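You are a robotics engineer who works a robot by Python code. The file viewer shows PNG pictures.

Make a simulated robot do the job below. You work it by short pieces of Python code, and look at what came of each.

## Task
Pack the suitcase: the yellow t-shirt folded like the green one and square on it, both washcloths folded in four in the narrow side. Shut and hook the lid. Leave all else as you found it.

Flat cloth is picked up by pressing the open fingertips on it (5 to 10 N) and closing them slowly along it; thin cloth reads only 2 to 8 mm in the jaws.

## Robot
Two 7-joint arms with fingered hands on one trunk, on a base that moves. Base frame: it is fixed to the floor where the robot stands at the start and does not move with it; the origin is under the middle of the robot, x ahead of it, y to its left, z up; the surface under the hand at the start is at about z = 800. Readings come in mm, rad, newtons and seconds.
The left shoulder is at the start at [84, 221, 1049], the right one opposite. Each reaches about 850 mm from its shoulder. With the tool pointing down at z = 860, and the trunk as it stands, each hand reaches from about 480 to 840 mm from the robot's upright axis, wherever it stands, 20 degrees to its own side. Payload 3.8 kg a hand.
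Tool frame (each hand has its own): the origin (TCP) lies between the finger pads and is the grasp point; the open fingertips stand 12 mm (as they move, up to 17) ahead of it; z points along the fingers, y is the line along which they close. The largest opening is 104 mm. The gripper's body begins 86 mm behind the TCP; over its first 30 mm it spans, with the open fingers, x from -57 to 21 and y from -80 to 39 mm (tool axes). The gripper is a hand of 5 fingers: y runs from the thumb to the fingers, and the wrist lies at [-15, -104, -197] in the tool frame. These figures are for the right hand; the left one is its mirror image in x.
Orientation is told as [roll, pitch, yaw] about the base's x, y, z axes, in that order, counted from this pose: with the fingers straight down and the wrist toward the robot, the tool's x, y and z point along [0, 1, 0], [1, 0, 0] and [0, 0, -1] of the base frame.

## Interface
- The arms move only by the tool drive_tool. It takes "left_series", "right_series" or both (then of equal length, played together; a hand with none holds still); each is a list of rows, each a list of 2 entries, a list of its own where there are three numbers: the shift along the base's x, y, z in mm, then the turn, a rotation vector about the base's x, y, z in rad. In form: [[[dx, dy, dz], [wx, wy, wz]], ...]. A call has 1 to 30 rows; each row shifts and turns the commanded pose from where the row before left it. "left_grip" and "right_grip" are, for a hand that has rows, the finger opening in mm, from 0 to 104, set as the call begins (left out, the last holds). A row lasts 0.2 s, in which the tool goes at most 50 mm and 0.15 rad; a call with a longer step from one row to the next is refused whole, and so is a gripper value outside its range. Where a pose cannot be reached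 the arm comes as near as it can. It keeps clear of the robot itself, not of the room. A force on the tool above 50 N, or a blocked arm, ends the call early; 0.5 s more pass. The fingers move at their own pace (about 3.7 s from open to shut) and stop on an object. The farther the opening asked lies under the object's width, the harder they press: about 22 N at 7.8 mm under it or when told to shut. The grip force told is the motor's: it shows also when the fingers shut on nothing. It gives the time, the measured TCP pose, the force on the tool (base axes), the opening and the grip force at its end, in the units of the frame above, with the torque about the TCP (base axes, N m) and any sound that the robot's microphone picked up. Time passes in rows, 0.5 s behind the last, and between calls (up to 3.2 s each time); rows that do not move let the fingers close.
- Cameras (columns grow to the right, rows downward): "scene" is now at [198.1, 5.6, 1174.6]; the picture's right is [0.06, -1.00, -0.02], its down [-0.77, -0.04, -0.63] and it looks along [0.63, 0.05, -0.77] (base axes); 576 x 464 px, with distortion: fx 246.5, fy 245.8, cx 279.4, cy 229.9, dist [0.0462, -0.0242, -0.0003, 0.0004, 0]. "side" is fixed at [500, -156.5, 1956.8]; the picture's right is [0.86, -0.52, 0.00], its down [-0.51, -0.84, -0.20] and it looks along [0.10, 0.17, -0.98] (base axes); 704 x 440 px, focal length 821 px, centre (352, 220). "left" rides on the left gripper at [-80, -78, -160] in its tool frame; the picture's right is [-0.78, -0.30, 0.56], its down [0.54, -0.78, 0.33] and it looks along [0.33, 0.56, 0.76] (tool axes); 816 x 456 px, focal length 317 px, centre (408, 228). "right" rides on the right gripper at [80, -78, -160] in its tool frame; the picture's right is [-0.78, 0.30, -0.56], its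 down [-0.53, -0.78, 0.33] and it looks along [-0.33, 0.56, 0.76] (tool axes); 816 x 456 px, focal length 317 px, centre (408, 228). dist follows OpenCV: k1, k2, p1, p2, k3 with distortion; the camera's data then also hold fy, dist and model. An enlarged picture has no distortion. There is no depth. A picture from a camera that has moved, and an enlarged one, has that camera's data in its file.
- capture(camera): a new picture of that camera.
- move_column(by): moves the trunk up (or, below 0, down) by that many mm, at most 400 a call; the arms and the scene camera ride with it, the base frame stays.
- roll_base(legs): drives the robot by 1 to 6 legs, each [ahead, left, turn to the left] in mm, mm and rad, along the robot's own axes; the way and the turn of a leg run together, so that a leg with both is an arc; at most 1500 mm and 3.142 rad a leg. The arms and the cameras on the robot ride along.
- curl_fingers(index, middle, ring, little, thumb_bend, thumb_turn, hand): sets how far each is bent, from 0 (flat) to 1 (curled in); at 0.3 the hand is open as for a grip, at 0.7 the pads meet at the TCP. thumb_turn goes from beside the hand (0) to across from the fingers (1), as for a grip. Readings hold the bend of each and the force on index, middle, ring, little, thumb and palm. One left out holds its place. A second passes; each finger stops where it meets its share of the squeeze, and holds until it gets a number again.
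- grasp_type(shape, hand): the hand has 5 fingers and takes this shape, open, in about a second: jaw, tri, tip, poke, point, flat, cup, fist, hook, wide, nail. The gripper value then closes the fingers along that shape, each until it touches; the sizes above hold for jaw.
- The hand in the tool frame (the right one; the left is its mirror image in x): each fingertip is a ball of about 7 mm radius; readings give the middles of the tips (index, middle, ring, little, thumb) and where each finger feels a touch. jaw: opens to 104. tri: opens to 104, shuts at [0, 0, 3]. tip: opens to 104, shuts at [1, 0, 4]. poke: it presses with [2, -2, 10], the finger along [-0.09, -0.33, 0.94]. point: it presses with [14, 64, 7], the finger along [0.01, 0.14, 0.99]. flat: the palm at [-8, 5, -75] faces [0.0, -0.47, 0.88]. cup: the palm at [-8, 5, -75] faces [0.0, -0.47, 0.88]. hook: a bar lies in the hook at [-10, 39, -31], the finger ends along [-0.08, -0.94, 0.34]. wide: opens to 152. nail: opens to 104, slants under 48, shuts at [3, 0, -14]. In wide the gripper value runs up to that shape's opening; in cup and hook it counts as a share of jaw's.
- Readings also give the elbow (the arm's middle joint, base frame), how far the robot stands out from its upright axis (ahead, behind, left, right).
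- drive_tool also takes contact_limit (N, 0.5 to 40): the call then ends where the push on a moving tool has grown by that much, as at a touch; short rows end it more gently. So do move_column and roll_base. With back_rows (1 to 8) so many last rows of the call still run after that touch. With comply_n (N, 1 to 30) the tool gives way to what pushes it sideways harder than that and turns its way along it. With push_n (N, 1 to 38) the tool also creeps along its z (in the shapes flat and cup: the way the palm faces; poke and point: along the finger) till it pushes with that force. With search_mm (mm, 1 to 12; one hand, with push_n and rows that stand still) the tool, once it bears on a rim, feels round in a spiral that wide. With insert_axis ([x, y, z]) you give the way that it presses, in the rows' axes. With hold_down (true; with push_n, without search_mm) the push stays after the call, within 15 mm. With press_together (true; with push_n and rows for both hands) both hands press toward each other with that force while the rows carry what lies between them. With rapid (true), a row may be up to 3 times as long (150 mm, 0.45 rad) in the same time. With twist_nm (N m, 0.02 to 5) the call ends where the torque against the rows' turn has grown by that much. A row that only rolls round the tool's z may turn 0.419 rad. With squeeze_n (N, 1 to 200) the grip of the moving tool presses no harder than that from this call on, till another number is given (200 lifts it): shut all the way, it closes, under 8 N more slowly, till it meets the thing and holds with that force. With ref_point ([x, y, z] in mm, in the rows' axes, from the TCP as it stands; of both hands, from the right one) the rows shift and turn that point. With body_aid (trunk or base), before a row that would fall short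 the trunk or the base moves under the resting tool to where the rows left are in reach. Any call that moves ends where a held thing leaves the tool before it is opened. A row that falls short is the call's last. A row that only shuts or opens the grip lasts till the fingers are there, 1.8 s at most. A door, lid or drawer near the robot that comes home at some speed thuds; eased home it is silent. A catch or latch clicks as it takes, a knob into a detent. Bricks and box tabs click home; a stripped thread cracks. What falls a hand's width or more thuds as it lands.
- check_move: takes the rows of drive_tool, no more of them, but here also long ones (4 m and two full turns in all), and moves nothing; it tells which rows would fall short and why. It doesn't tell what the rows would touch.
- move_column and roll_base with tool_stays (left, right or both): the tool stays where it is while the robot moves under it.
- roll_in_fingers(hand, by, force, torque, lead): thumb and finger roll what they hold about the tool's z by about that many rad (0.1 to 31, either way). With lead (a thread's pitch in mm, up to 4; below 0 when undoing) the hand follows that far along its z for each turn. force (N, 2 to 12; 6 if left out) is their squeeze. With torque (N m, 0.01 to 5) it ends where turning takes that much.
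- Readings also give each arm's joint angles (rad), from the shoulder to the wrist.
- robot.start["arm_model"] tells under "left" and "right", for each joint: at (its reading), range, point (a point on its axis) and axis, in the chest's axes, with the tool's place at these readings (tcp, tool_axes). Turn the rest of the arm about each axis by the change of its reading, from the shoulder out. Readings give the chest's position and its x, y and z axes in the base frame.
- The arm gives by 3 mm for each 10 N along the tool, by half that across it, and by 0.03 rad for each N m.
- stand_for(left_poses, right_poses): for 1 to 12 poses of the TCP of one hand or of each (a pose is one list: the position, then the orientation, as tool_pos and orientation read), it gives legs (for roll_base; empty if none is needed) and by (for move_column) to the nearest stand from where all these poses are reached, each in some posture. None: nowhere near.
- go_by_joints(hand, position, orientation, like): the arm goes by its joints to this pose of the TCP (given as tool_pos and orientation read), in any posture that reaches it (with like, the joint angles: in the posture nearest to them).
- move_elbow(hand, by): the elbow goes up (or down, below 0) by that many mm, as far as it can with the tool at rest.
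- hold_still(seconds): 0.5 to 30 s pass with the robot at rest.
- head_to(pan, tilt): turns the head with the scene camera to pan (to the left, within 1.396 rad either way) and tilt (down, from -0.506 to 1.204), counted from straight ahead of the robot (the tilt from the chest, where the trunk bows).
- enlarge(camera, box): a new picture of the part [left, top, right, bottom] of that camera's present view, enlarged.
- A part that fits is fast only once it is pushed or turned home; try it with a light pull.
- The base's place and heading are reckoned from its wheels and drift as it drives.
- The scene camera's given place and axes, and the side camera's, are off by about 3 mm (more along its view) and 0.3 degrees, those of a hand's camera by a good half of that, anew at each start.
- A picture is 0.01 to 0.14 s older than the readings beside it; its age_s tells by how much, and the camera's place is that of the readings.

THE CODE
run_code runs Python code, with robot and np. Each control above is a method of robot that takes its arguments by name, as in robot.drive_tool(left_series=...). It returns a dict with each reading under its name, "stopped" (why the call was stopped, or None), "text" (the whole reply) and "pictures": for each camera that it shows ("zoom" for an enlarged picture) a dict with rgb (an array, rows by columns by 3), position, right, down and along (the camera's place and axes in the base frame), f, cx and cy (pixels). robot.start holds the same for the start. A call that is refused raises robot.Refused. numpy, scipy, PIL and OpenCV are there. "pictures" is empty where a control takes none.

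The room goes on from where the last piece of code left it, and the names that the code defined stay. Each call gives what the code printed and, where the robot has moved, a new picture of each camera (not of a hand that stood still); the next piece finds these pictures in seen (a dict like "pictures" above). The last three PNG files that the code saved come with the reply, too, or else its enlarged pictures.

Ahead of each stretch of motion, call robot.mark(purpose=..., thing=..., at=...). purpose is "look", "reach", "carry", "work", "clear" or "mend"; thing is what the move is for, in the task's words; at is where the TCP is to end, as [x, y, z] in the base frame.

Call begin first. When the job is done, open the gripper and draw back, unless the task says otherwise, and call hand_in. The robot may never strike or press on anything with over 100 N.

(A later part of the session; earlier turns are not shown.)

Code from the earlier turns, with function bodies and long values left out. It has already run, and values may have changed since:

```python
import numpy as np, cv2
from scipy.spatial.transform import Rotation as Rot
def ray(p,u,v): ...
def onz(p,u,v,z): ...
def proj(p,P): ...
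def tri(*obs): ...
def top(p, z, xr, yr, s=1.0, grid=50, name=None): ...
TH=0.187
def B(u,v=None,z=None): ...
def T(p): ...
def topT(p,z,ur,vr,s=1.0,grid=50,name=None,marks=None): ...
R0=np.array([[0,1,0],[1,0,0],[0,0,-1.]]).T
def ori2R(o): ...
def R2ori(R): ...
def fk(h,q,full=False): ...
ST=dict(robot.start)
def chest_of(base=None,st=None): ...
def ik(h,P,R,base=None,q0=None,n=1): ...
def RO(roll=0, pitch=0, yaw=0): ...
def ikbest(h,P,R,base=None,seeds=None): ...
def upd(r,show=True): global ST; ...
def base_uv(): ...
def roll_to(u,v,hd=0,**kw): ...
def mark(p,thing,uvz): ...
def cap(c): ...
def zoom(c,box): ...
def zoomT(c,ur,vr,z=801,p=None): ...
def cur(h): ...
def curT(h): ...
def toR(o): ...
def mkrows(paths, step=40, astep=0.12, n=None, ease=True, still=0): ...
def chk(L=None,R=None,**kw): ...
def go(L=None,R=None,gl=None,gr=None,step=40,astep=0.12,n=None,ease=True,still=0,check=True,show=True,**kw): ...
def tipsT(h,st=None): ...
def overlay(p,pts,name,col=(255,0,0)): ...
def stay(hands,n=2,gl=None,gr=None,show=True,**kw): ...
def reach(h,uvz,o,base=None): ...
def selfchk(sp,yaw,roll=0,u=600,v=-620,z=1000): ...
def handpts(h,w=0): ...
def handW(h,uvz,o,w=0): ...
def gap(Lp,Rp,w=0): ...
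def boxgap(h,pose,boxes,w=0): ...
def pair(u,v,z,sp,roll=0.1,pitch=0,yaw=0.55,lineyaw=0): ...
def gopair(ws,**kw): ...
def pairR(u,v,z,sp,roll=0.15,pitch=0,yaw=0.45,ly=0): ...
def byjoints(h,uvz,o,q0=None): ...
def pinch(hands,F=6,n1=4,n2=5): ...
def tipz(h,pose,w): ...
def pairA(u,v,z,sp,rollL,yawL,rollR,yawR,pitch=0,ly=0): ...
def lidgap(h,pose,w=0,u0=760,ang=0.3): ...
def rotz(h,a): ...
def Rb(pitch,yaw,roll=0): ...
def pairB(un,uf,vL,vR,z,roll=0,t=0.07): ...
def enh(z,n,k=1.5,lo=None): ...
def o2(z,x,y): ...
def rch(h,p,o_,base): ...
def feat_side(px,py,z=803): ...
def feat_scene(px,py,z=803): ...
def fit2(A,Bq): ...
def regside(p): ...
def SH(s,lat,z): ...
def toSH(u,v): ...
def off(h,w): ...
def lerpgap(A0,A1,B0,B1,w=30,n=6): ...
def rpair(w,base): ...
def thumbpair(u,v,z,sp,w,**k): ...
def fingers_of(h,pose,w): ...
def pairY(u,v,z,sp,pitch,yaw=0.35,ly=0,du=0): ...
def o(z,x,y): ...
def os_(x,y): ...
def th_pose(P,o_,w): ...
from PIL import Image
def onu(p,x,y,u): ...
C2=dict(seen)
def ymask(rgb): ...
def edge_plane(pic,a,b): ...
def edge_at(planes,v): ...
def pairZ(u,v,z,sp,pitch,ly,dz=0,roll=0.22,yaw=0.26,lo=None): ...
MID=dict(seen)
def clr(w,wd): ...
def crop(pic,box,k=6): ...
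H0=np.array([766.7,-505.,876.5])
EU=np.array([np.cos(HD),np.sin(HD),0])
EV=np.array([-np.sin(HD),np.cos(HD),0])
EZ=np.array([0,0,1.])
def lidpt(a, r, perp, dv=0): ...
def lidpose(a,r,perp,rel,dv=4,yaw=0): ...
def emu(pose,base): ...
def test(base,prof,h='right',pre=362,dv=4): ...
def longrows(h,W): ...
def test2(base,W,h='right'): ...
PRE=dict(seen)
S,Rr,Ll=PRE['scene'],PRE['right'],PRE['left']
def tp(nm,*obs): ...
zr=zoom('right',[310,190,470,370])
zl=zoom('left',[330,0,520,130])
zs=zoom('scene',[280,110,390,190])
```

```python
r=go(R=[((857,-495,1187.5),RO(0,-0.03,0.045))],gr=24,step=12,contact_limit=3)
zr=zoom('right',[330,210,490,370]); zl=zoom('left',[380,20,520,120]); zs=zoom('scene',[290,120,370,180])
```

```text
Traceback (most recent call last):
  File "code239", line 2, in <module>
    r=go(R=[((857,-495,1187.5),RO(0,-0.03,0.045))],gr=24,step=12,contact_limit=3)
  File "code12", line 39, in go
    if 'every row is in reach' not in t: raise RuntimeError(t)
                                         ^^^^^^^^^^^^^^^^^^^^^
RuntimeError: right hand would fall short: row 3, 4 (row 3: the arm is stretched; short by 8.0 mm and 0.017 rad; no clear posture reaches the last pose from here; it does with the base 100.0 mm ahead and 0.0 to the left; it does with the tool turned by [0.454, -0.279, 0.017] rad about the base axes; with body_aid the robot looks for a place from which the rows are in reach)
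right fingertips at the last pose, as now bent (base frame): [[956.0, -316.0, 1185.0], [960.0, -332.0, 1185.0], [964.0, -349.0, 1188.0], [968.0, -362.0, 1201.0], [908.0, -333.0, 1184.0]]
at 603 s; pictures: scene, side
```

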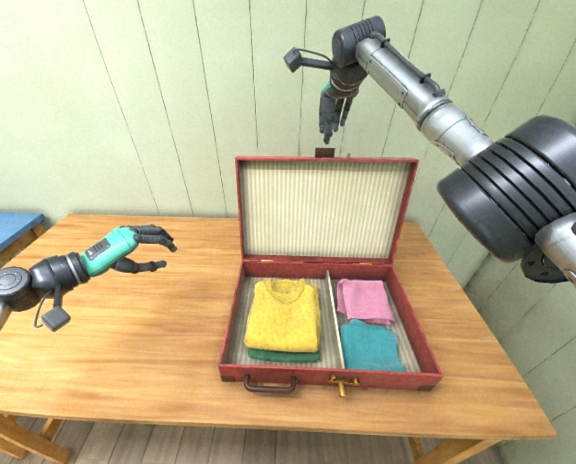

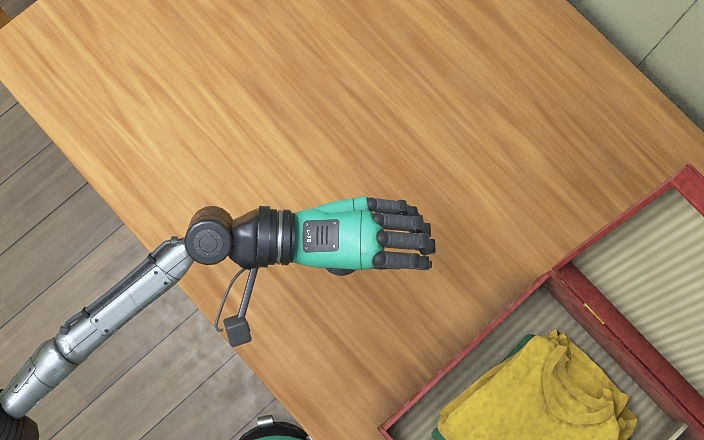

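```python
for pt in (-0.08,-0.1,-0.12,-0.15):
    t=robot.check_move(**mkrows({'right':[((856,-495,1187.5),RO(0,pt,0.045))]},12,0.12))['text']
    print(pt,t[:90])
    if 'every row' in t: break
r=go(R=[((856,-495,1187.5),RO(0,pt-0.01,0.045))],gr=22,step=12,contact_limit=3)
zr=zoom('right',[330,210,490,370]); zl=zoom('left',[380,20,520,120]); zs=zoom('scene',[290,120,370,180])
```

```text
-0.08 every row is in reach
right fingertips at the last pose, as now bent (base frame): [[955.0
t=605.5 stop=None
  l uvz=[ 588.  -157.6 1042.1] ori=[ 0.   -0.81 -0.7 ] F=[-0.4 -0.1 -0.1] w=25.2 ff=0.1
  r uvz=[ 854.1 -495.1 1189.8] ori=[ 0.   -0.09  0.05] F=[0.1 0.6 3.1] w=22.5 ff=0.1
  | right joints allow a turn about the tool's z of: [0.0, -0.175]
at 605 s; pictures: scene, right, side, 905_zoom.png, 906_zoom.png, 907_zoom.png
```

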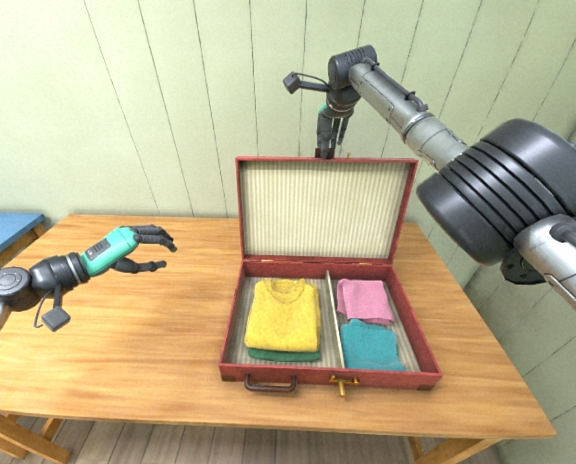

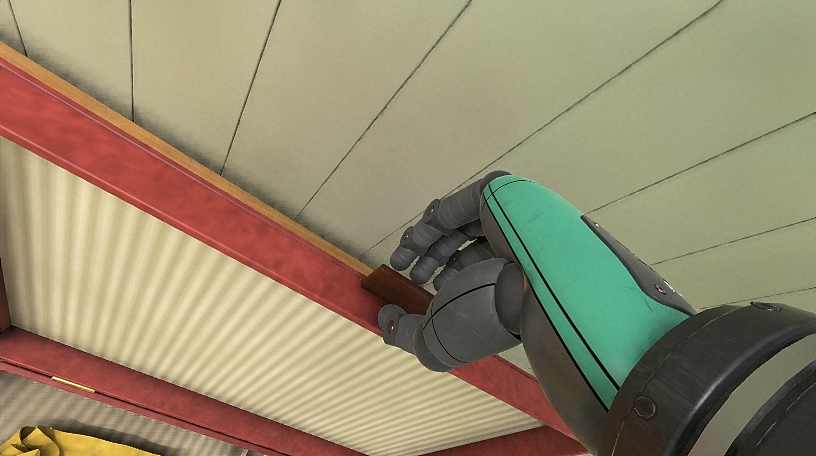

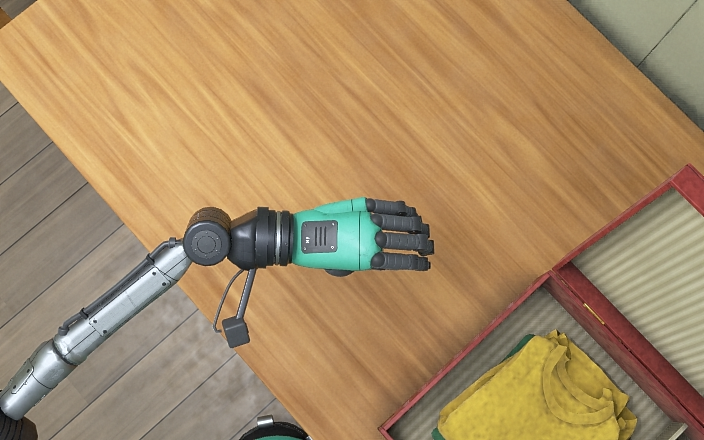

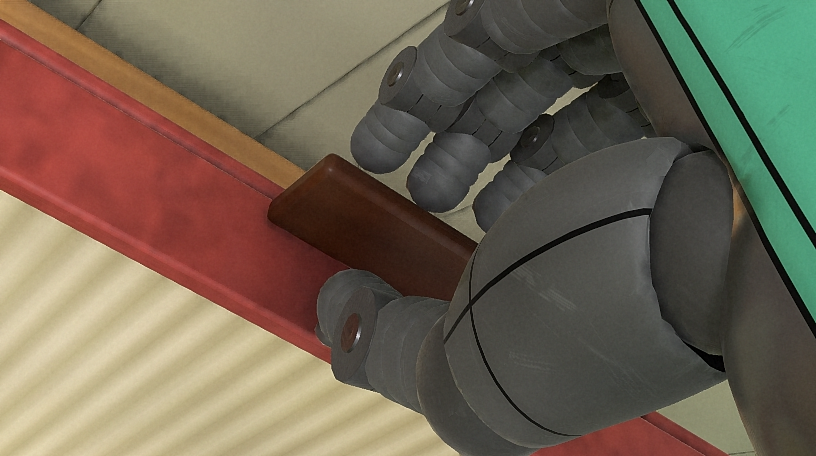

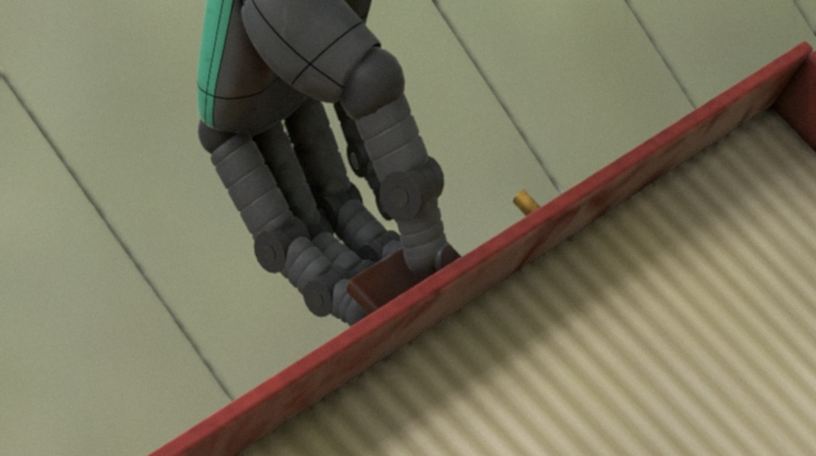

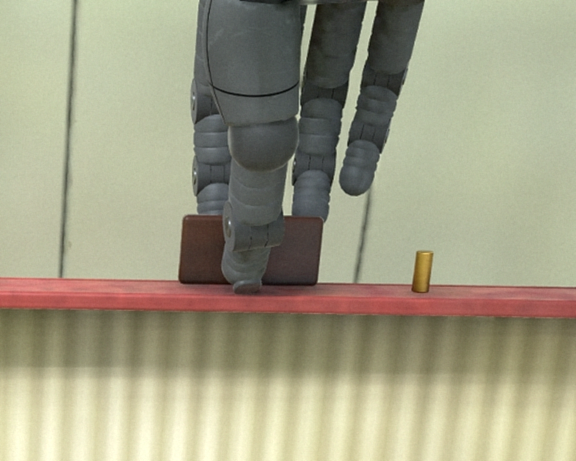

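```python
r=stay(['right'],1,gr=0)
print(ST['right_finger forces'],ST.get('right_touch'),tipsT('right').round(1),ST['right_torque'])
zr=zoom('right',[330,210,490,370]); zl=zoom('left',[380,20,520,120])
```

```text
t=607.0 stop=None
  l uvz=[ 588.5 -157.8 1041.7] ori=[ 0.   -0.81 -0.7 ] F=[-0.3 -0.1  0. ] w=25.2 ff=0.1
  r uvz=[ 854.  -495.1 1187.6] ori=[-0.   -0.09  0.05] F=[0.8 1.  0.3] w=0.4 ff=22.0
  | right joints allow a turn about the tool's z of: [0.0, -0.175]
[10.6, 6.9, 4.6, 0.0, 21.2, 0.0] [[6.8, 3.3, 3.5], [-9.8, 3.4, 3.1], [-28.3, 4.7, -0.6], None, [-0.5, -3.3, 4.1]] [[ 861.8 -487.9 1184.2]
 [ 862.5 -505.  1184.6]
 [ 864.4 -522.4 1187.9]
 [ 858.2 -538.3 1199.8]
 [ 846.2 -494.7 1185.2]] [-0.14, 0.0, 0.06]
at 607 s; pictures: scene, right, side, 910_zoom.png, 911_zoom.png
```

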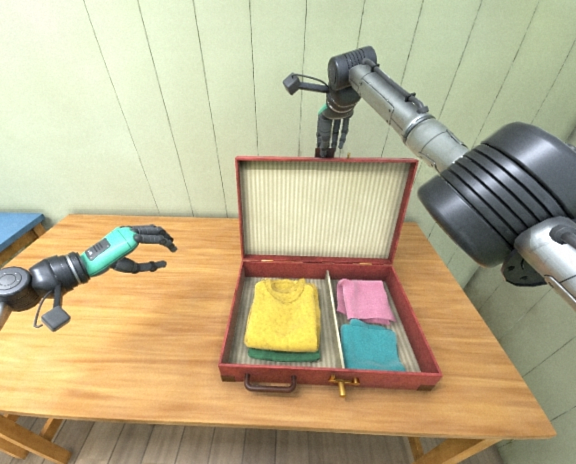

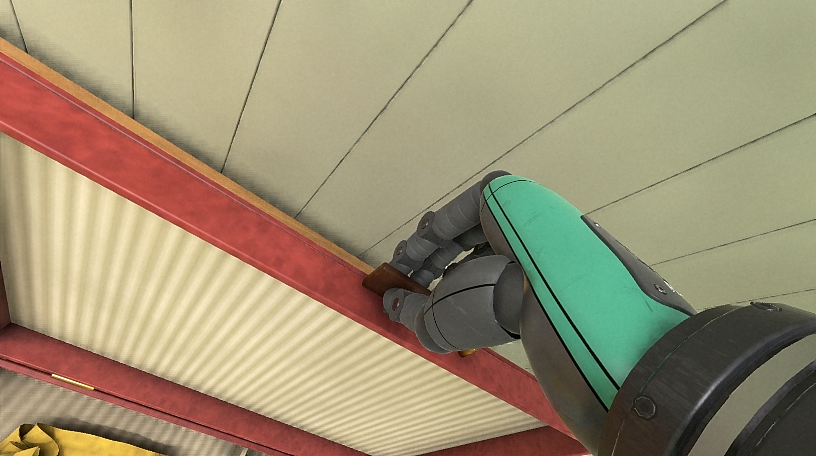

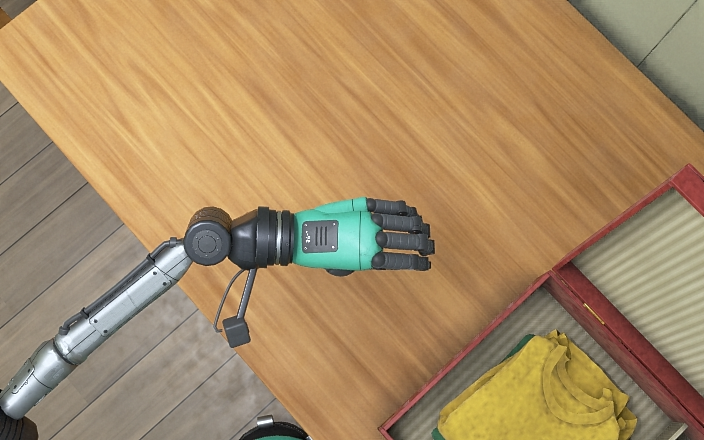

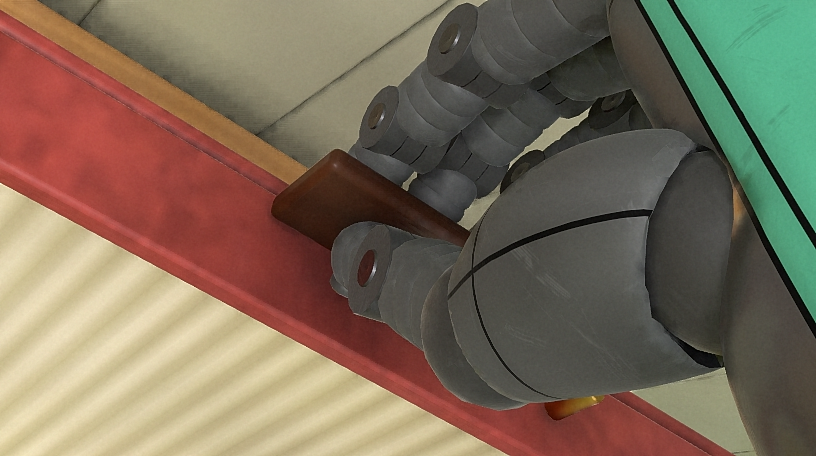

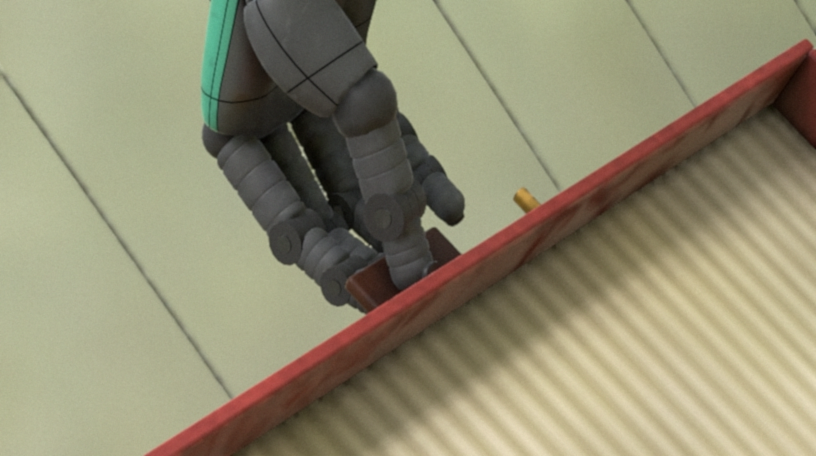

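```python
HD=0.045; H0=np.array([764.,-505.,877.]); EU=np.array([np.cos(HD),np.sin(HD),0]); EV=np.array([-np.sin(HD),np.cos(HD),0])
d=curT('right')-H0; a0=1.797
er=-EU*np.cos(a0)+EZ*np.sin(a0); ep=EU*np.sin(a0)+EZ*np.cos(a0)
LR_,LP_,LV_=d@er,d@ep,d@EV; print(LR_,LP_,LV_)
relf=lambda a: float(np.interp(a,[0,0.2,0.4,0.6,0.8,1.0,1.25,1.4,1.6,1.797],[0.26,0.2,0.14,0.08,0.03,0.0,-0.06,-0.12,-0.22,-0.316]))
def arcpts(a1,a2,n): return [lidpose(a,LR_,LP_,relf(a),LV_) for a in np.linspace(a1,a2,n+1)[1:]]
mark('work','lid',tuple(lidpt(0,LR_,LP_,LV_)))
r=go(R=arcpts(1.797,1.66,3),step=12,contact_limit=12)
print(ST['right_finger forces'],ST.get('right_touch'),ST['right_torque'])
```

```text
322.96145369757676 18.43219212831007 5.831148153804898
t=609.1 stop=None
  l uvz=[ 588.5 -158.3 1041.8] ori=[ 0.  -0.8 -0.7] F=[-0.4 -0.2 -0.1] w=25.2 ff=0.0
  r uvz=[ 811.4 -497.4 1197.5] ori=[ 0.   -0.16  0.04] F=[ 0.5 -0.9  0.8] w=0.0 ff=22.0
  | right joints allow a turn about the tool's z of: [0.873, -1.047]
[10.7, 6.5, 3.8, 0.0, 20.7, 0.1] [[5.9, 3.9, 3.0], [-9.3, 2.9, 3.6], [-28.2, 4.1, -1.0], None, [0.2, -2.5, 4.4]] [-0.15, 0.0, 0.02]
at 609 s; pictures: scene, right, side
```

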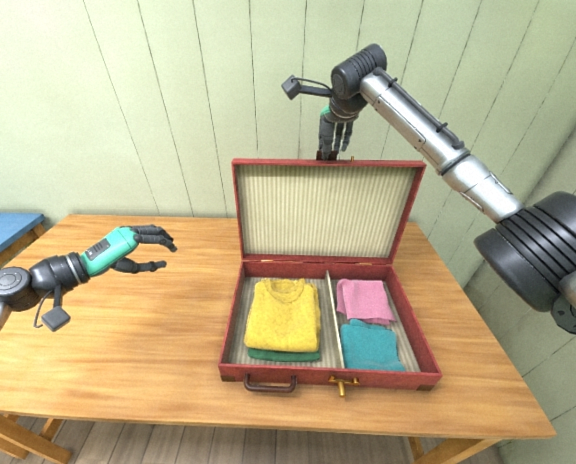

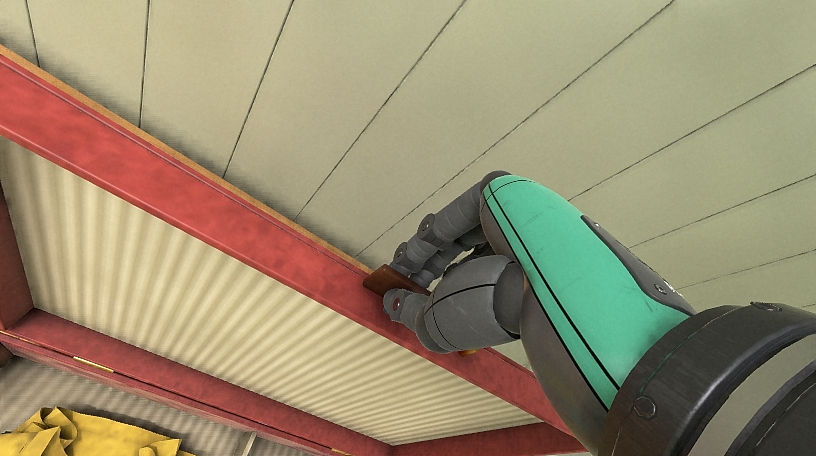

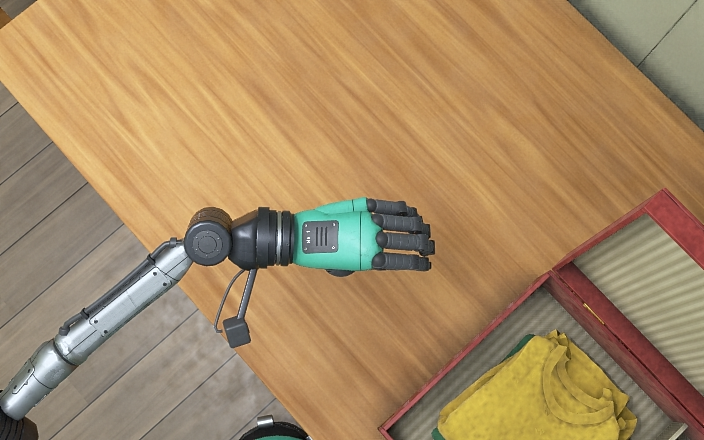

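```python
r=go(R=arcpts(1.66,1.30,6),step=24)
print(ST['right_finger forces'],ST.get('right_touch'),ST['right_torque'])
F=np.linalg.norm(ST['right_contact_force'])
if r['stopped'] is None and F<8:
    r=upd(robot.roll_base(legs=[[-125,0,0]],tool_stays='right')); print(base_uv())
    print(ST['right_finger forces'],ST.get('right_touch'),ST['right_torque'])
zr=zoom('right',[330,210,490,370])
```

```text
t=611.4 stop=None
  l uvz=[ 588.3 -157.5 1041.8] ori=[ 0.   -0.81 -0.7 ] F=[-0.3 -0.3  0.1] w=25.2 ff=0.1
  r uvz=[ 695.4 -501.3 1193.1] ori=[-0.   -0.35  0.05] F=[-0.3  1.2  1. ] w=0.0 ff=22.4
  | right joints allow a turn about the tool's z of: [2.443, -2.793]
[13.1, 7.0, 2.4, 0.0, 20.7, 0.0] [[1.2, 2.1, 3.5], [-10.5, 2.1, 3.3], [-26.7, 2.5, -0.3], None, [-0.6, -4.3, 2.6]] [-0.1, -0.03, 0.01]
t=614.4 stop=None
  l uvz=[ 462.7 -160.1 1042.2] ori=[ 0.   -0.81 -0.7 ] F=[-0.3 -0.6 -0.1] w=25.2 ff=0.0
  r uvz=[ 694.4 -501.8 1193. ] ori=[ 0.   -0.35  0.05] F=[-0.   1.  -0.4] w=0.0 ff=22.5
(array([ -14.5, -438.7]), 0.018)
[12.4, 6.3, 1.7, 0.0, 20.6, 0.0] [[1.8, 1.6, 3.5], [-11.7, 2.0, 3.6], [-26.7, 2.2, 0.5], None, [-0.8, -4.0, 3.4]] [-0.09, -0.04, 0.0]
at 614 s; pictures: scene, right, left, side, 919_zoom.png
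```

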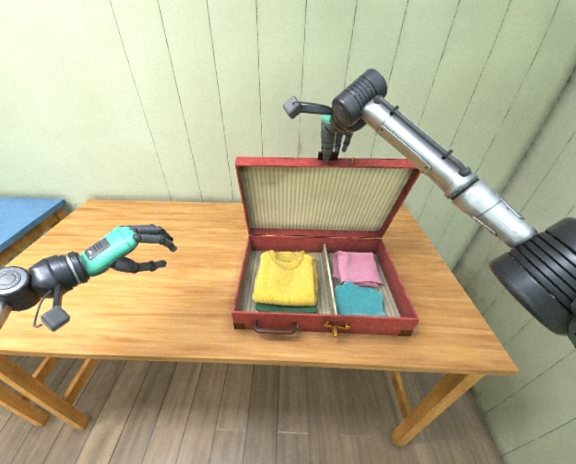

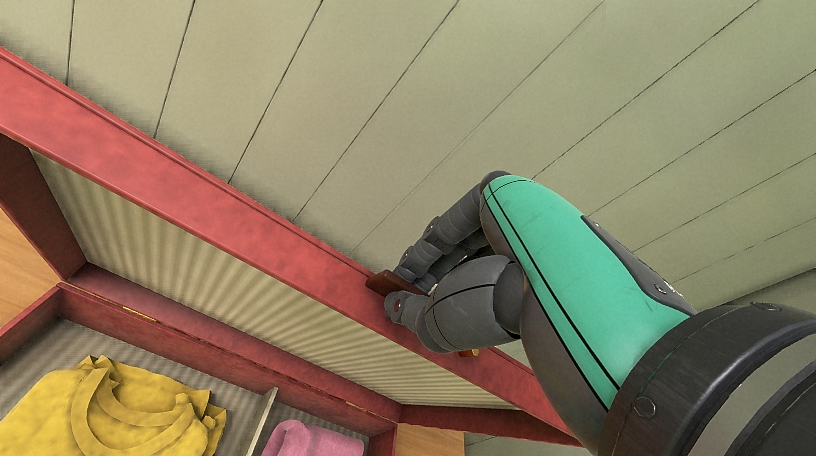

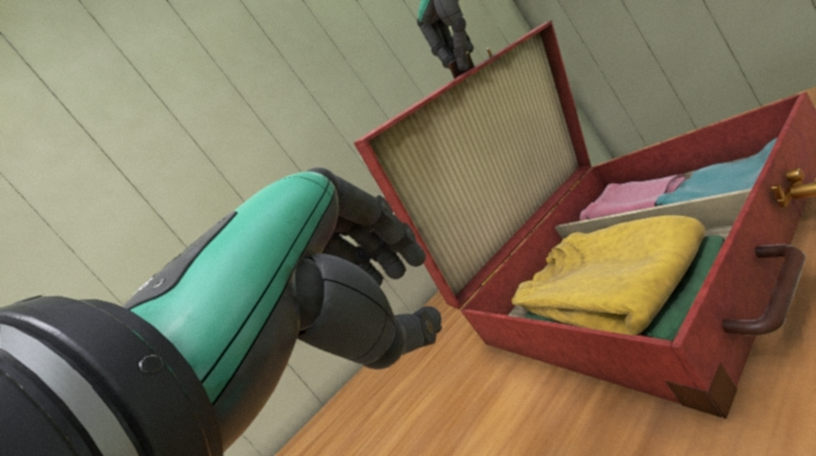

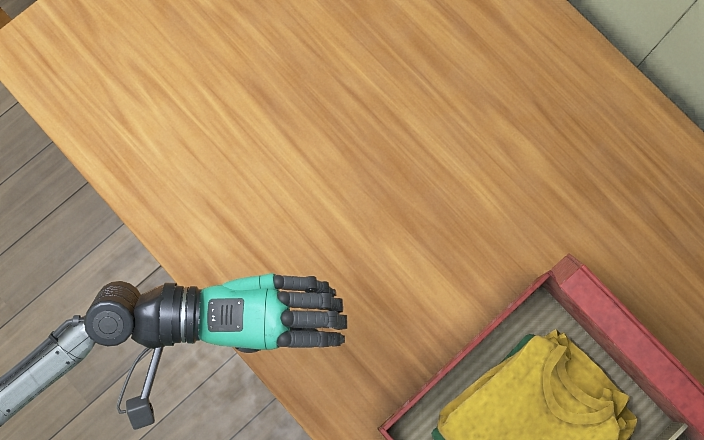

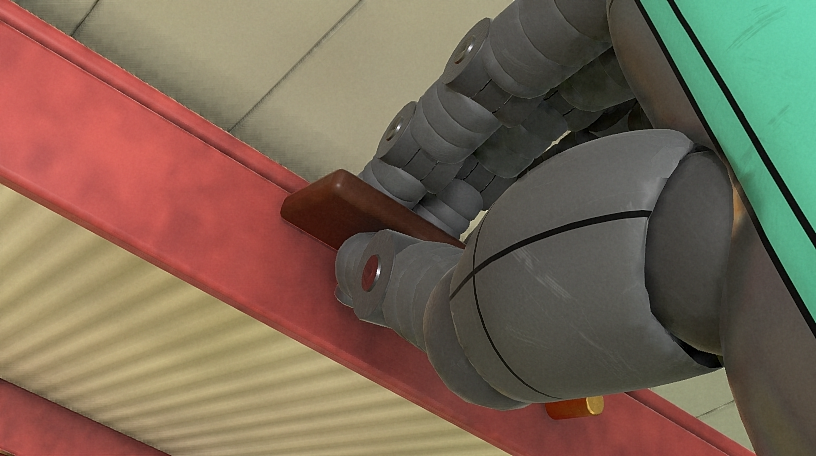

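```python
zl=zoom('left',[740,140,816,230]); zs=zoom('scene',[310,305,365,349])
TAB=((371,-1000,776),(1094,520,800)); HANDLE=((415,-450,830),(452,-330,850)); KNOB=((418,-568,838),(452,-548,858)); ARM=((438,-595,840),(455,-530,865)); FRONT=((453,-745,800),(460,-285,877))
for rel in (0.26,0.35):
    P=lidpose(0,LR_,LP_,rel,LV_); print(np.round(P[0]),boxgap('right',P,[TAB,HANDLE,KNOB,ARM,FRONT],2),boxgap('right',P,[TAB,HANDLE,KNOB,ARM,FRONT],24))
chk(R=arcpts(1.30,0.0,13),step=36)
print(gap((curT('left'),cur('left')[1]),lidpose(0.4,LR_,LP_,0.14,LV_),26))
```

```text
[ 441. -514.  895.] [59.0, 57.3, 26.5, 15.9, 6.9] [53.0, 56.1, 24.4, 11.8, 5.9]
[ 441. -514.  895.] [62.8, 59.2, 28.9, 17.2, 7.4] [57.1, 57.9, 25.8, 11.9, 7.6]
rows 13 every row is in reach
284.8
at 614 s; pictures: scene, side, 921_zoom.png, 922_zoom.png
```

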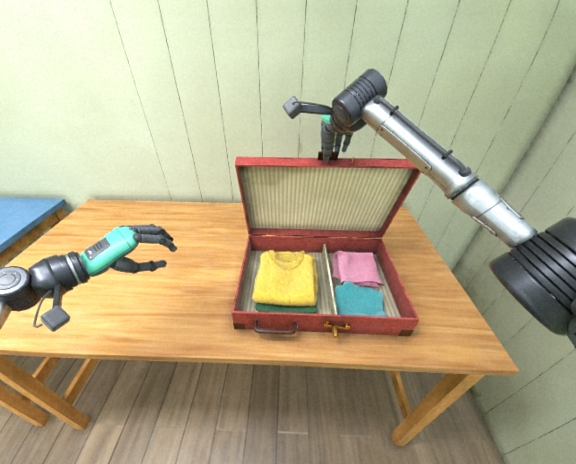

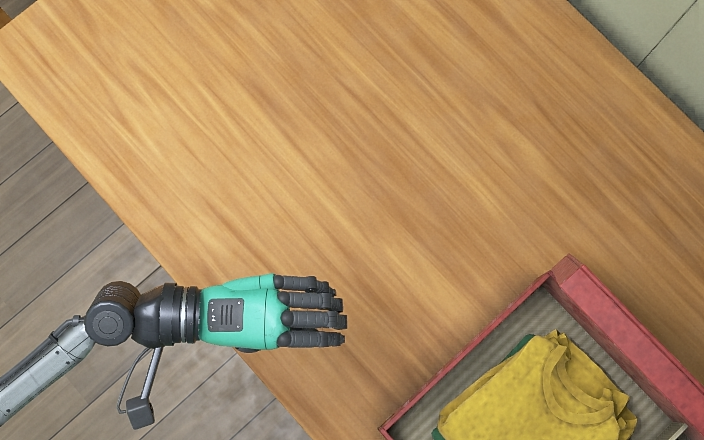

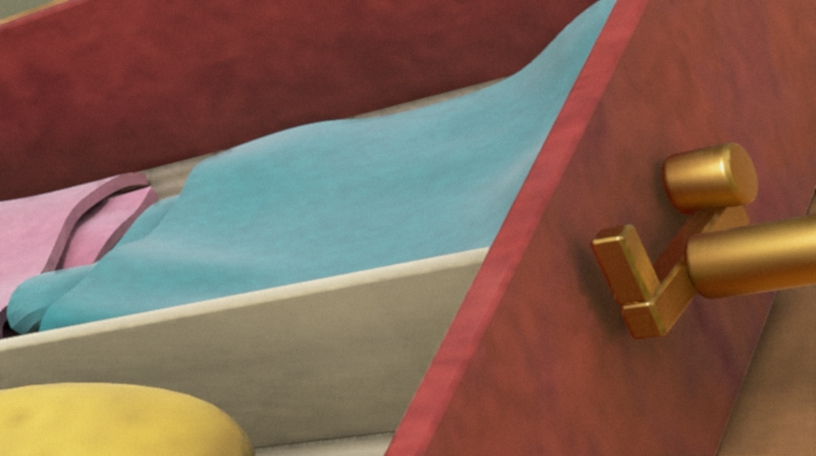

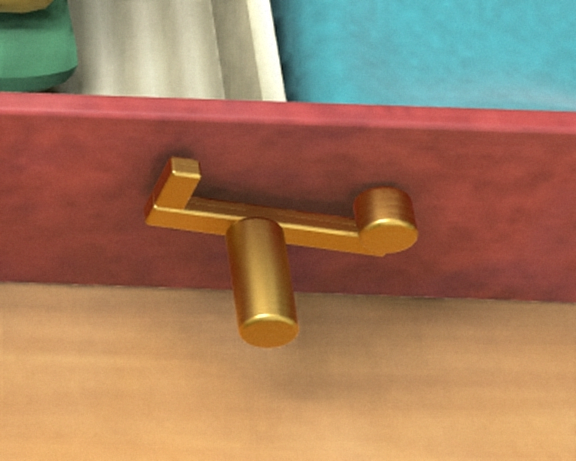

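```python
def radial(a):
    er=-EU*np.cos(a)+EZ*np.sin(a); ep=EU*np.sin(a)+EZ*np.cos(a); F=T(ST['right_contact_force']); return round(F@er,1),round(F@ep,1),round(F@EV,1)
r=go(R=arcpts(1.30,0.6,7),step=30)
print(radial(0.6),ST['right_finger forces'],ST.get('right_touch'))
if r['stopped'] is None and abs(radial(0.6)[0])<4 and ST['right_finger_force']>15:
    r=go(R=arcpts(0.6,0.07,6),step=26)
    print(radial(0.07),ST['right_finger forces'],ST.get('right_touch'))
print(T(ST['right_elbow']))
zr=zoom('right',[330,210,490,370])
```

```text
t=616.5 stop=None
  l uvz=[ 463.9 -160.2 1042. ] ori=[ 0.   -0.81 -0.7 ] F=[-0.3  0.2 -0.2] w=25.2 ff=0.0
  r uvz=[ 508.6 -510.8 1073.8] ori=[-0.   -0.89  0.05] F=[-0.9  1.6 -0.1] w=0.0 ff=22.2
  | right joints allow a turn about the tool's z of: [1.92, -5.411]
(np.float64(0.6), np.float64(-0.6), np.float64(1.6)) [13.5, 6.1, 0.7, 0.0, 21.2, 0.0] [[1.2, 2.4, 3.5], [-11.5, 1.9, 4.2], [-28.8, 1.0, 1.0], None, [-0.8, -4.1, 2.7]]
t=618.6 stop=None
  l uvz=[ 463.9 -161.3 1042. ] ori=[ 0.  -0.8 -0.7] F=[-0.  -0.1 -0.1] w=25.2 ff=0.1
  r uvz=[ 444.  -515.7  917.1] ori=[-0.   -1.26  0.05] F=[ 0.3 -3.3 -0.8] w=0.0 ff=22.0
  | right joints allow a turn about the tool's z of: [1.92, -4.887]
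(np.float64(-0.2), np.float64(-0.8), np.float64(-3.3)) [18.0, 4.6, 0.3, 0.0, 24.1, 0.0] [[10.7, 1.0, 4.0], [-10.7, 0.3, 3.8], None, None, [1.9, -6.2, 0.6]]
[ 117.06050467 -806.7271213  1038.        ]
at 619 s; pictures: scene, right, side, 929_zoom.png
```

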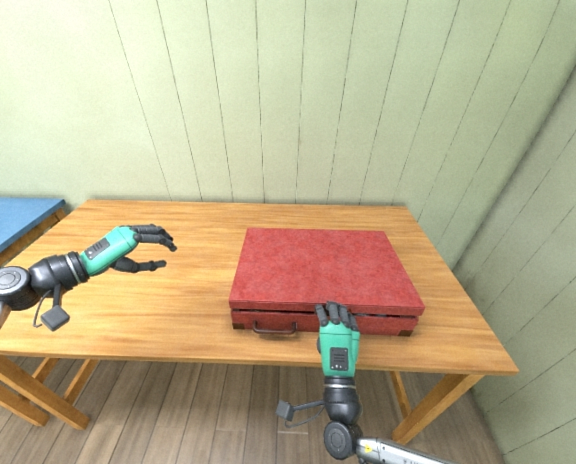

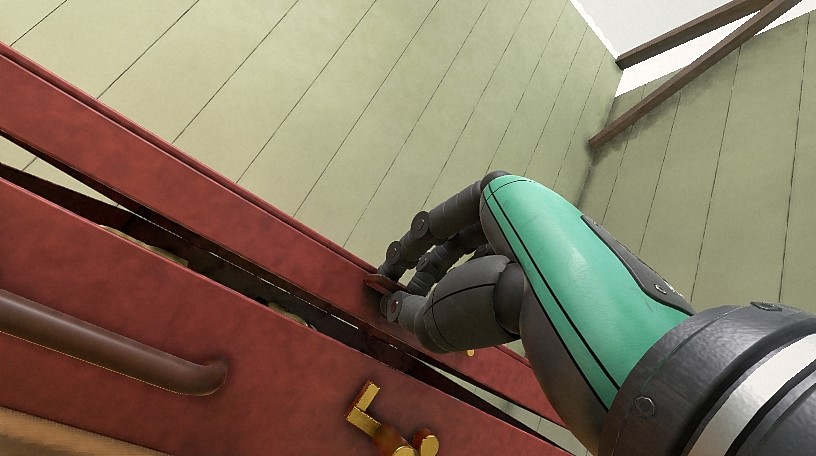

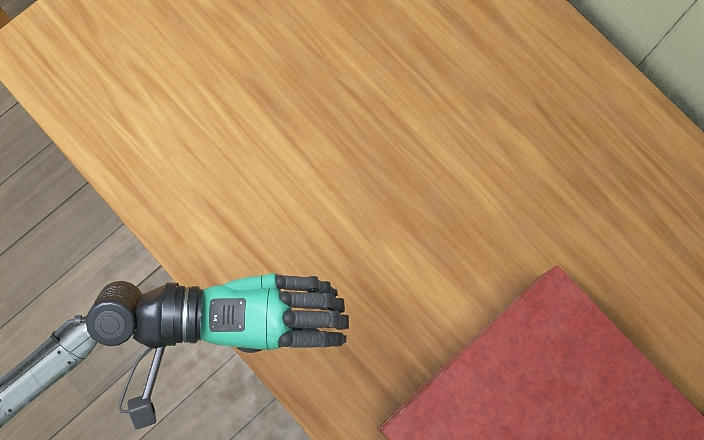

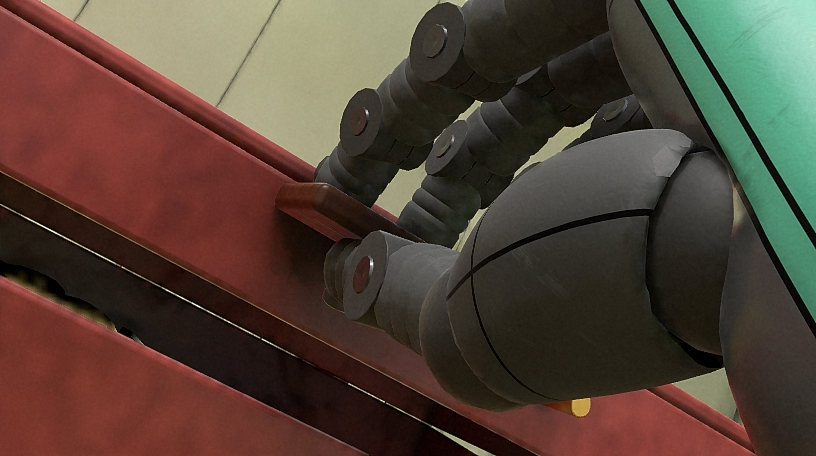

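```python
P=lidpose(-0.02,LR_,LP_,0.27,LV_-3)
r=go(R=[P],step=5,contact_limit=4)
print(radial(0),ST['right_finger forces'],ST.get('right_touch'))
zr=zoom('right',[300,250,560,456]); zl=zoom('left',[660,60,816,260])
```

```text
t=620.8 stop=stopped in row 7 (right hand): the force on the tool changed by as much as was asked; the commanded pose now lies on the row's line, as far along as the tool got
  l uvz=[ 464.  -160.7 1041.8] ori=[ 0.   -0.81 -0.7 ] F=[-0.5 -0.6 -0.2] w=25.2 ff=0.1
  r uvz=[ 441.3 -515.1  898.4] ori=[-0.01 -1.31  0.05] F=[ 1.4 -0.3  0.9] w=0.0 ff=21.8
  | right joints allow a turn about the tool's z of: [1.571, -4.887]
  | stopped in row 7 (right hand): the force on the tool changed by as much as was asked; the commanded pose now lies on the row's line, as far along as the tool got
(np.float64(-1.4), np.float64(0.9), np.float64(-0.3)) [12.7, 6.9, 3.0, 0.0, 22.2, 0.0] [[7.8, 3.3, 5.6], [-12.4, 3.4, 5.6], [-28.3, 2.0, 2.2], None, [0.7, -5.7, 1.4]]
at 621 s; pictures: scene, right, side, 933_zoom.png, 934_zoom.png
```

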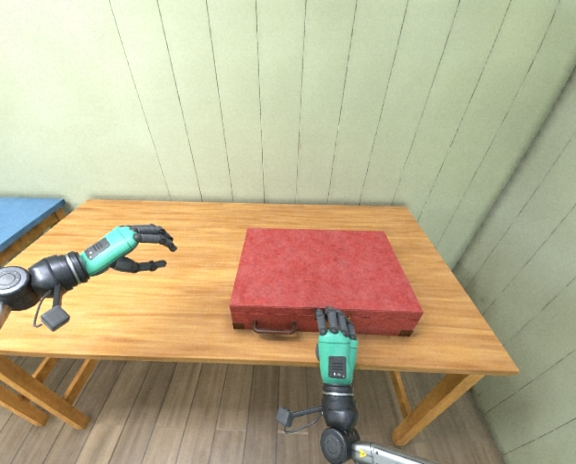

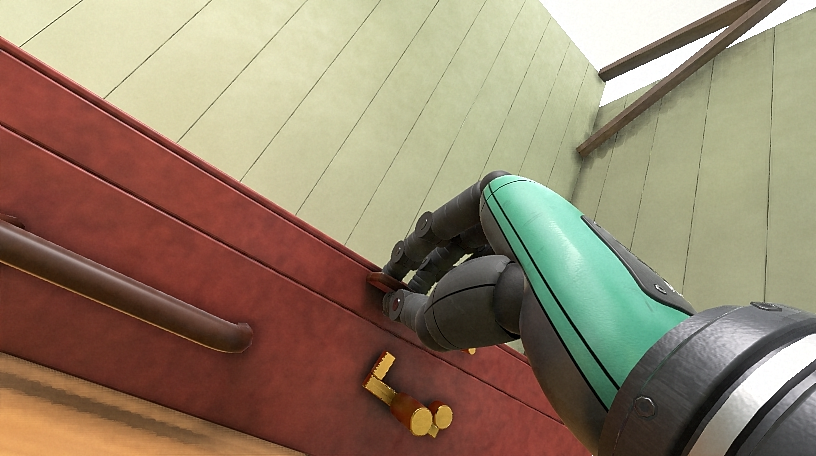

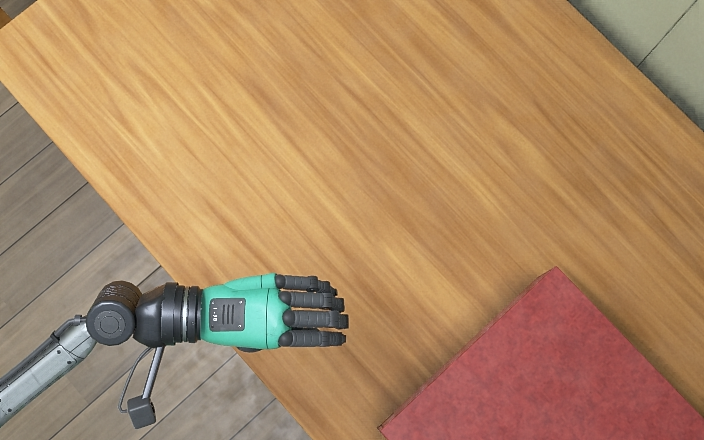

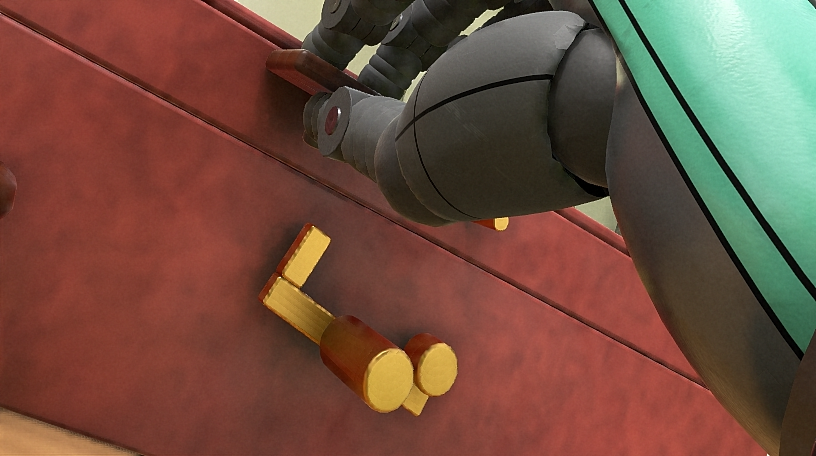

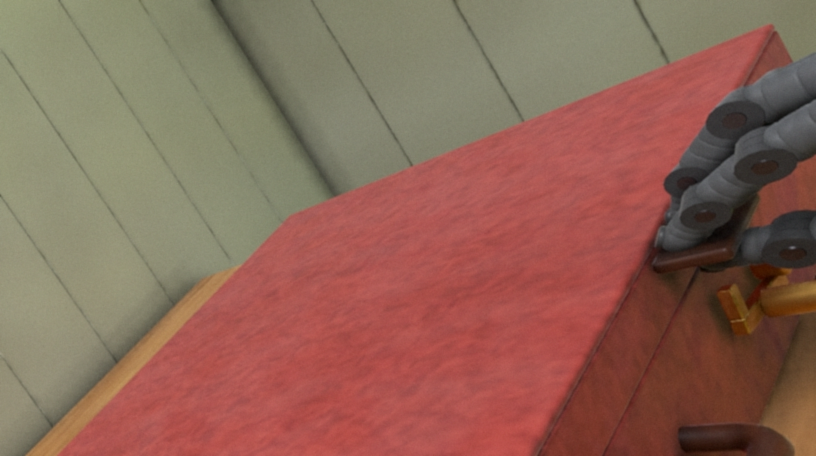

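```python
ZR1=zr
def tq(nm,*obs):
    P,e=tri(*obs); P=T(P); print(nm,P.round(1),e); return P
tq('knob end',(zr,389,380),(zs,268,331)); tq('hub end',(zr,437,369),(zs,387,236)); tq('tip',(zr,331,241),(zs,199,175)); tq('elbow',(zr,265,303),(zs,148,226))
tq('tip r+l',(zr,314,227),(zl,735,287)); tq('elbow r+l',(zr,265,303),(zl,752,332))
def front(pic,u0,vr,zr_,s=6,grid=10,name=None):
    # rectify onto the plane parallel to the case front through (u0,-560)
    V,Z=np.meshgrid(np.arange(vr[1],vr[0],-1/s),np.arange(zr_[1],zr_[0],-1/s)); U=u0-(V+560)*np.tan(HD)
    X=np.stack([U*np.cos(TH)-V*np.sin(TH),U*np.sin(TH)+V*np.cos(TH),Z],-1)-np.array(pic['position'])
    x=X@np.array(pic['right']);y=X@np.array(pic['down']);z=X@np.array(pic['along'])
    im=cv2.remap(pic['rgb'],(pic['cx']+pic['f']*x/z).astype(np.float32),(pic['cy']+pic.get('fy',pic['f'])*y/z).astype(np.float32),cv2.INTER_CUBIC)
    for v in range(int(np.ceil(vr[0]/grid)*grid),vr[1],grid):
        c=int((vr[1]-v)*s); im[:,min(c,im.shape[1]-1)]//=2; cv2.putText(im,str(v),(c+2,10),0,0.35,(255,255,255),1)
    for z_ in range(int(np.ceil(zr_[0]/grid)*grid),zr_[1],grid):
        c=int((zr_[1]-z_)*s); im[min(c,im.shape[0]-1)]//=2; cv2.putText(im,str(z_),(2,c-2),0,0.35,(255,255,255),1)
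    if name: Image.fromarray(im).save(name)
    return im
```

```text
knob end [ 418.2 -543.8  841. ] [3.0, 3.0]
hub end [ 442.7 -573.4  844.4] [2.8, 2.8]
tip [ 444.5 -528.4  861.1] [3.8, 3.8]
elbow [ 442.6 -518.2  841.4] [3.6, 3.6]
tip r+l [ 446.2 -526.6  861.2] [0.6, 0.6]
elbow r+l [ 447.  -523.2  839.3] [1.2, 1.2]
at 621 s; pictures: none, as the robot has not moved
```

```python
a=front(ZR1,444,(-610,-495),(815,915)); b=front(ZR1,419,(-610,-495),(815,915))
Image.fromarray(np.hstack([a,b])).save('t1.png')
print(T(ZR1['position']))
for nm,px,u in (('hub',(437,369),443),('knob',(389,380),419),('pin',(501,222),441),('pin',(501,222),444)): print(nm,onu(ZR1,*px,u))
print(T(onz(zs,387,236,844)),onu(zs,268,331,418))
```

```text
[ 263.90122447 -442.67992243  863.7       ]
hub [ 443.  -577.1  843.7]
knob [ 419.  -547.9  840.1]
pin [ 441.  -578.4  886.3]
pin [ 444.  -580.7  886.7]
[ 444.99129658 -571.51132256  844.        ] [ 418.  -540.8  844.8]
at 621 s; pictures: t1.png
```

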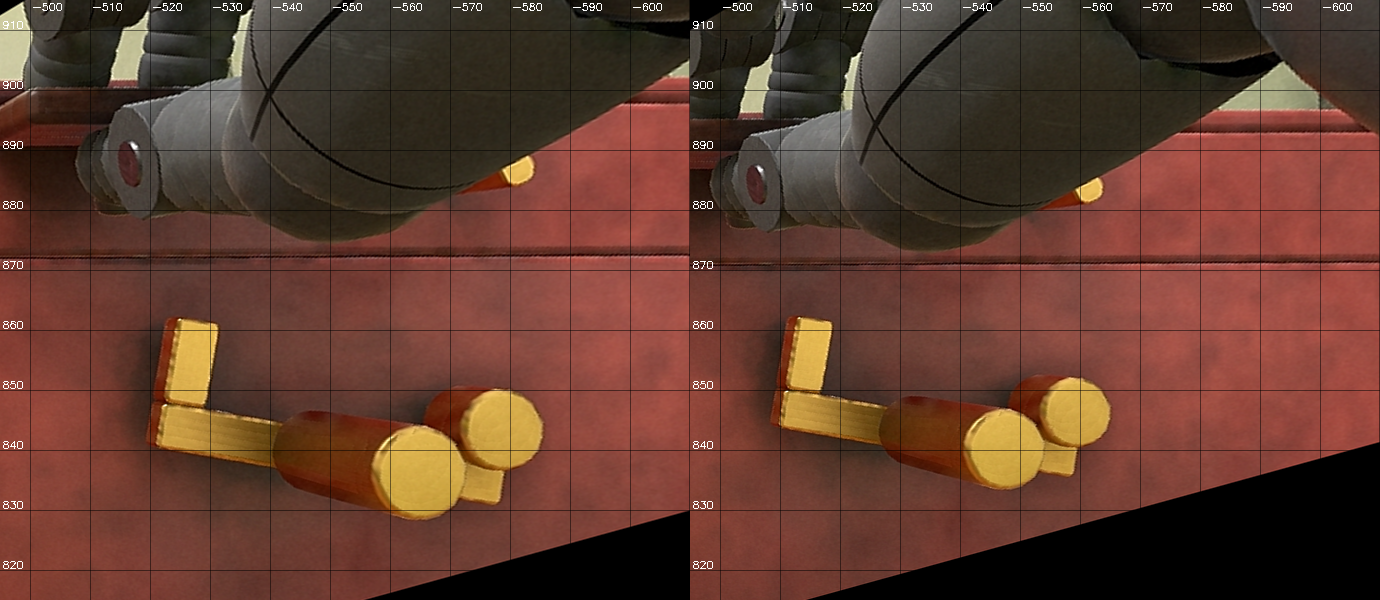

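```python
PIV=np.array([443.,-577.,843.7]); RK=30.2; AK=-0.127
def knobpt(th,u=426.5):
    return PIV+EU*(u-443)+EV*RK*np.cos(AK+th)+EZ*RK*np.sin(AK+th)
def hookori(phi,down=0.25):
    R=Rot.from_euler('z',TH+HD).as_matrix()@Rot.from_euler('y',down).as_matrix()@Rot.from_euler('x',phi).as_matrix()@Rot.from_euler('y',-np.pi/2).as_matrix()@R0
    return R
def hookpose(th,phi,u=426.5,down=0.25):
    R=hookori(phi,down); return (tuple(knobpt(th,u)+1.5*T(R[:,0])-3.5*(T(R[:,2])-EU*(T(R[:,2])@EU))),R)
TAB=((373,-1000,776),(1094,520,800)); WALL=((453,-745,800),(470,-285,906)); HUB=((443,-584,836),(455,-570,851)); PIN=((441,-581,883),(455,-575,890)); LTAB=((431,-545,891),(455,-496,898)); HANDLE=((415,-450,826),(452,-330,846))
print(np.round(T(hookori(0).T).T,2) if False else [np.round(T(hookori(0.7)[:,i]),2) for i in range(3)])
bs=(-14.5,-438.7,200,0.018)
for down in (0.25,0.35):
  for th,phi,w in ((0,0.3,30),(0,0.6,30),(0,0.8,30),(0,0.6,14),(0.7,1.0,14),(1.45,1.45,14),(1.45,1.45,28)):
    P=hookpose(th,phi,down=down); e,qq=rch('right',*P,bs); print(down,th,phi,w,np.round(P[0],1),boxgap('right',P,[TAB,WALL,HUB,PIN,LTAB,HANDLE],w),e,np.round(qq,2))
print(ST['right_joint angles'])
```

```text
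[array([0.12, 0.77, 0.62]), array([ 0.22, -0.64,  0.74]), array([ 0.97,  0.04, -0.25])]
0.25 0 0.3 30 [ 425.2 -546.4  841.2] [-1.6, 10.7, 5.4, 17.8, 12.1, 79.2] 99 [ 0.29  0.03 -1.41  0.4  -1.57 -1.52  2.97]
0.25 0 0.6 30 [ 425.3 -546.6  841.6] [3.9, 10.6, 2.7, 19.6, 16.4, 68.9] 116 [ 0.26  0.1  -1.34  0.63 -1.42 -1.51  2.97]
0.25 0 0.8 30 [ 425.4 -546.8  841.8] [9.2, 10.9, 3.3, 17.9, 21.4, 62.6] 127 [ 0.13  0.08 -0.99  0.77 -1.6  -1.38  2.97]
0.25 0 0.6 14 [ 425.3 -546.6  841.6] [7.5, 12.5, 6.0, 25.6, 19.7, 70.5] 116 [ 0.26  0.1  -1.34  0.63 -1.42 -1.51  2.97]
0.25 0.7 1.0 14 [ 425.7 -551.6  862.2] [30.7, 12.5, 8.2, 12.2, 15.5, 65.0] 136 [ 0.08  0.14 -0.95  0.91 -1.47 -1.38  2.97]
0.25 1.45 1.45 14 [ 426.5 -570.1  875.3] [32.0, 12.6, 12.7, 1.0, 12.9, 81.8] 156 [-0.17  0.04 -0.53  1.22 -1.39 -1.08  2.97]
0.25 1.45 1.45 28 [ 426.5 -570.1  875.3] [32.8, 12.1, 14.5, 4.3, 11.6, 78.2] 156 [-0.17  0.04 -0.53  1.22 -1.39 -1.08  2.97]
0.35 0 0.3 30 [ 425.3 -546.4  841.5] [3.2, 8.6, 4.1, 15.6, 8.4, 79.5] 77 [ 0.29  0.02 -1.38  0.39 -1.57 -1.45  2.97]
0.35 0 0.6 30 [ 425.4 -546.6  841.9] [8.6, 8.6, 1.6, 17.6, 14.8, 69.5] 92 [ 0.26  0.09 -1.33  0.63 -1.39 -1.45  2.97]
0.35 0 0.8 30 [ 425.5 -546.8  842.1] [13.6, 9.0, 2.7, 15.8, 20.3, 63.3] 103 [ 0.11  0.05 -0.91  0.74 -1.64 -1.31  2.97]
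0.35 0 0.6 14 [ 425.4 -546.6  841.9] [12.0, 11.1, 5.6, 23.9, 16.2, 71.1] 92 [ 0.26  0.09 -1.33  0.63 -1.39 -1.45  2.97]
0.35 0.7 1.0 14 [ 425.8 -551.6  862.5] [33.0, 11.3, 8.3, 11.4, 15.8, 65.7] 98 [ 0.02  0.05 -0.75  0.9  -1.63 -1.25  2.97]
0.35 1.45 1.45 14 [ 426.7 -570.1  875.6] [34.6, 11.8, 13.5, 0.3, 11.8, 83.0] 99 [-0.1   0.02 -0.55  1.21 -1.35 -1.09  2.97]
0.35 1.45 1.45 28 [ 426.7 -570.1  875.6] [35.4, 11.2, 15.1, 3.7, 11.6, 79.4] 99 [-0.1   0.02 -0.55  1.21 -1.35 -1.09  2.97]
[0.419, 0.567, -1.457, 1.531, -1.592, -1.442, 2.187]
at 621 s; pictures: none, as the robot has not moved
```

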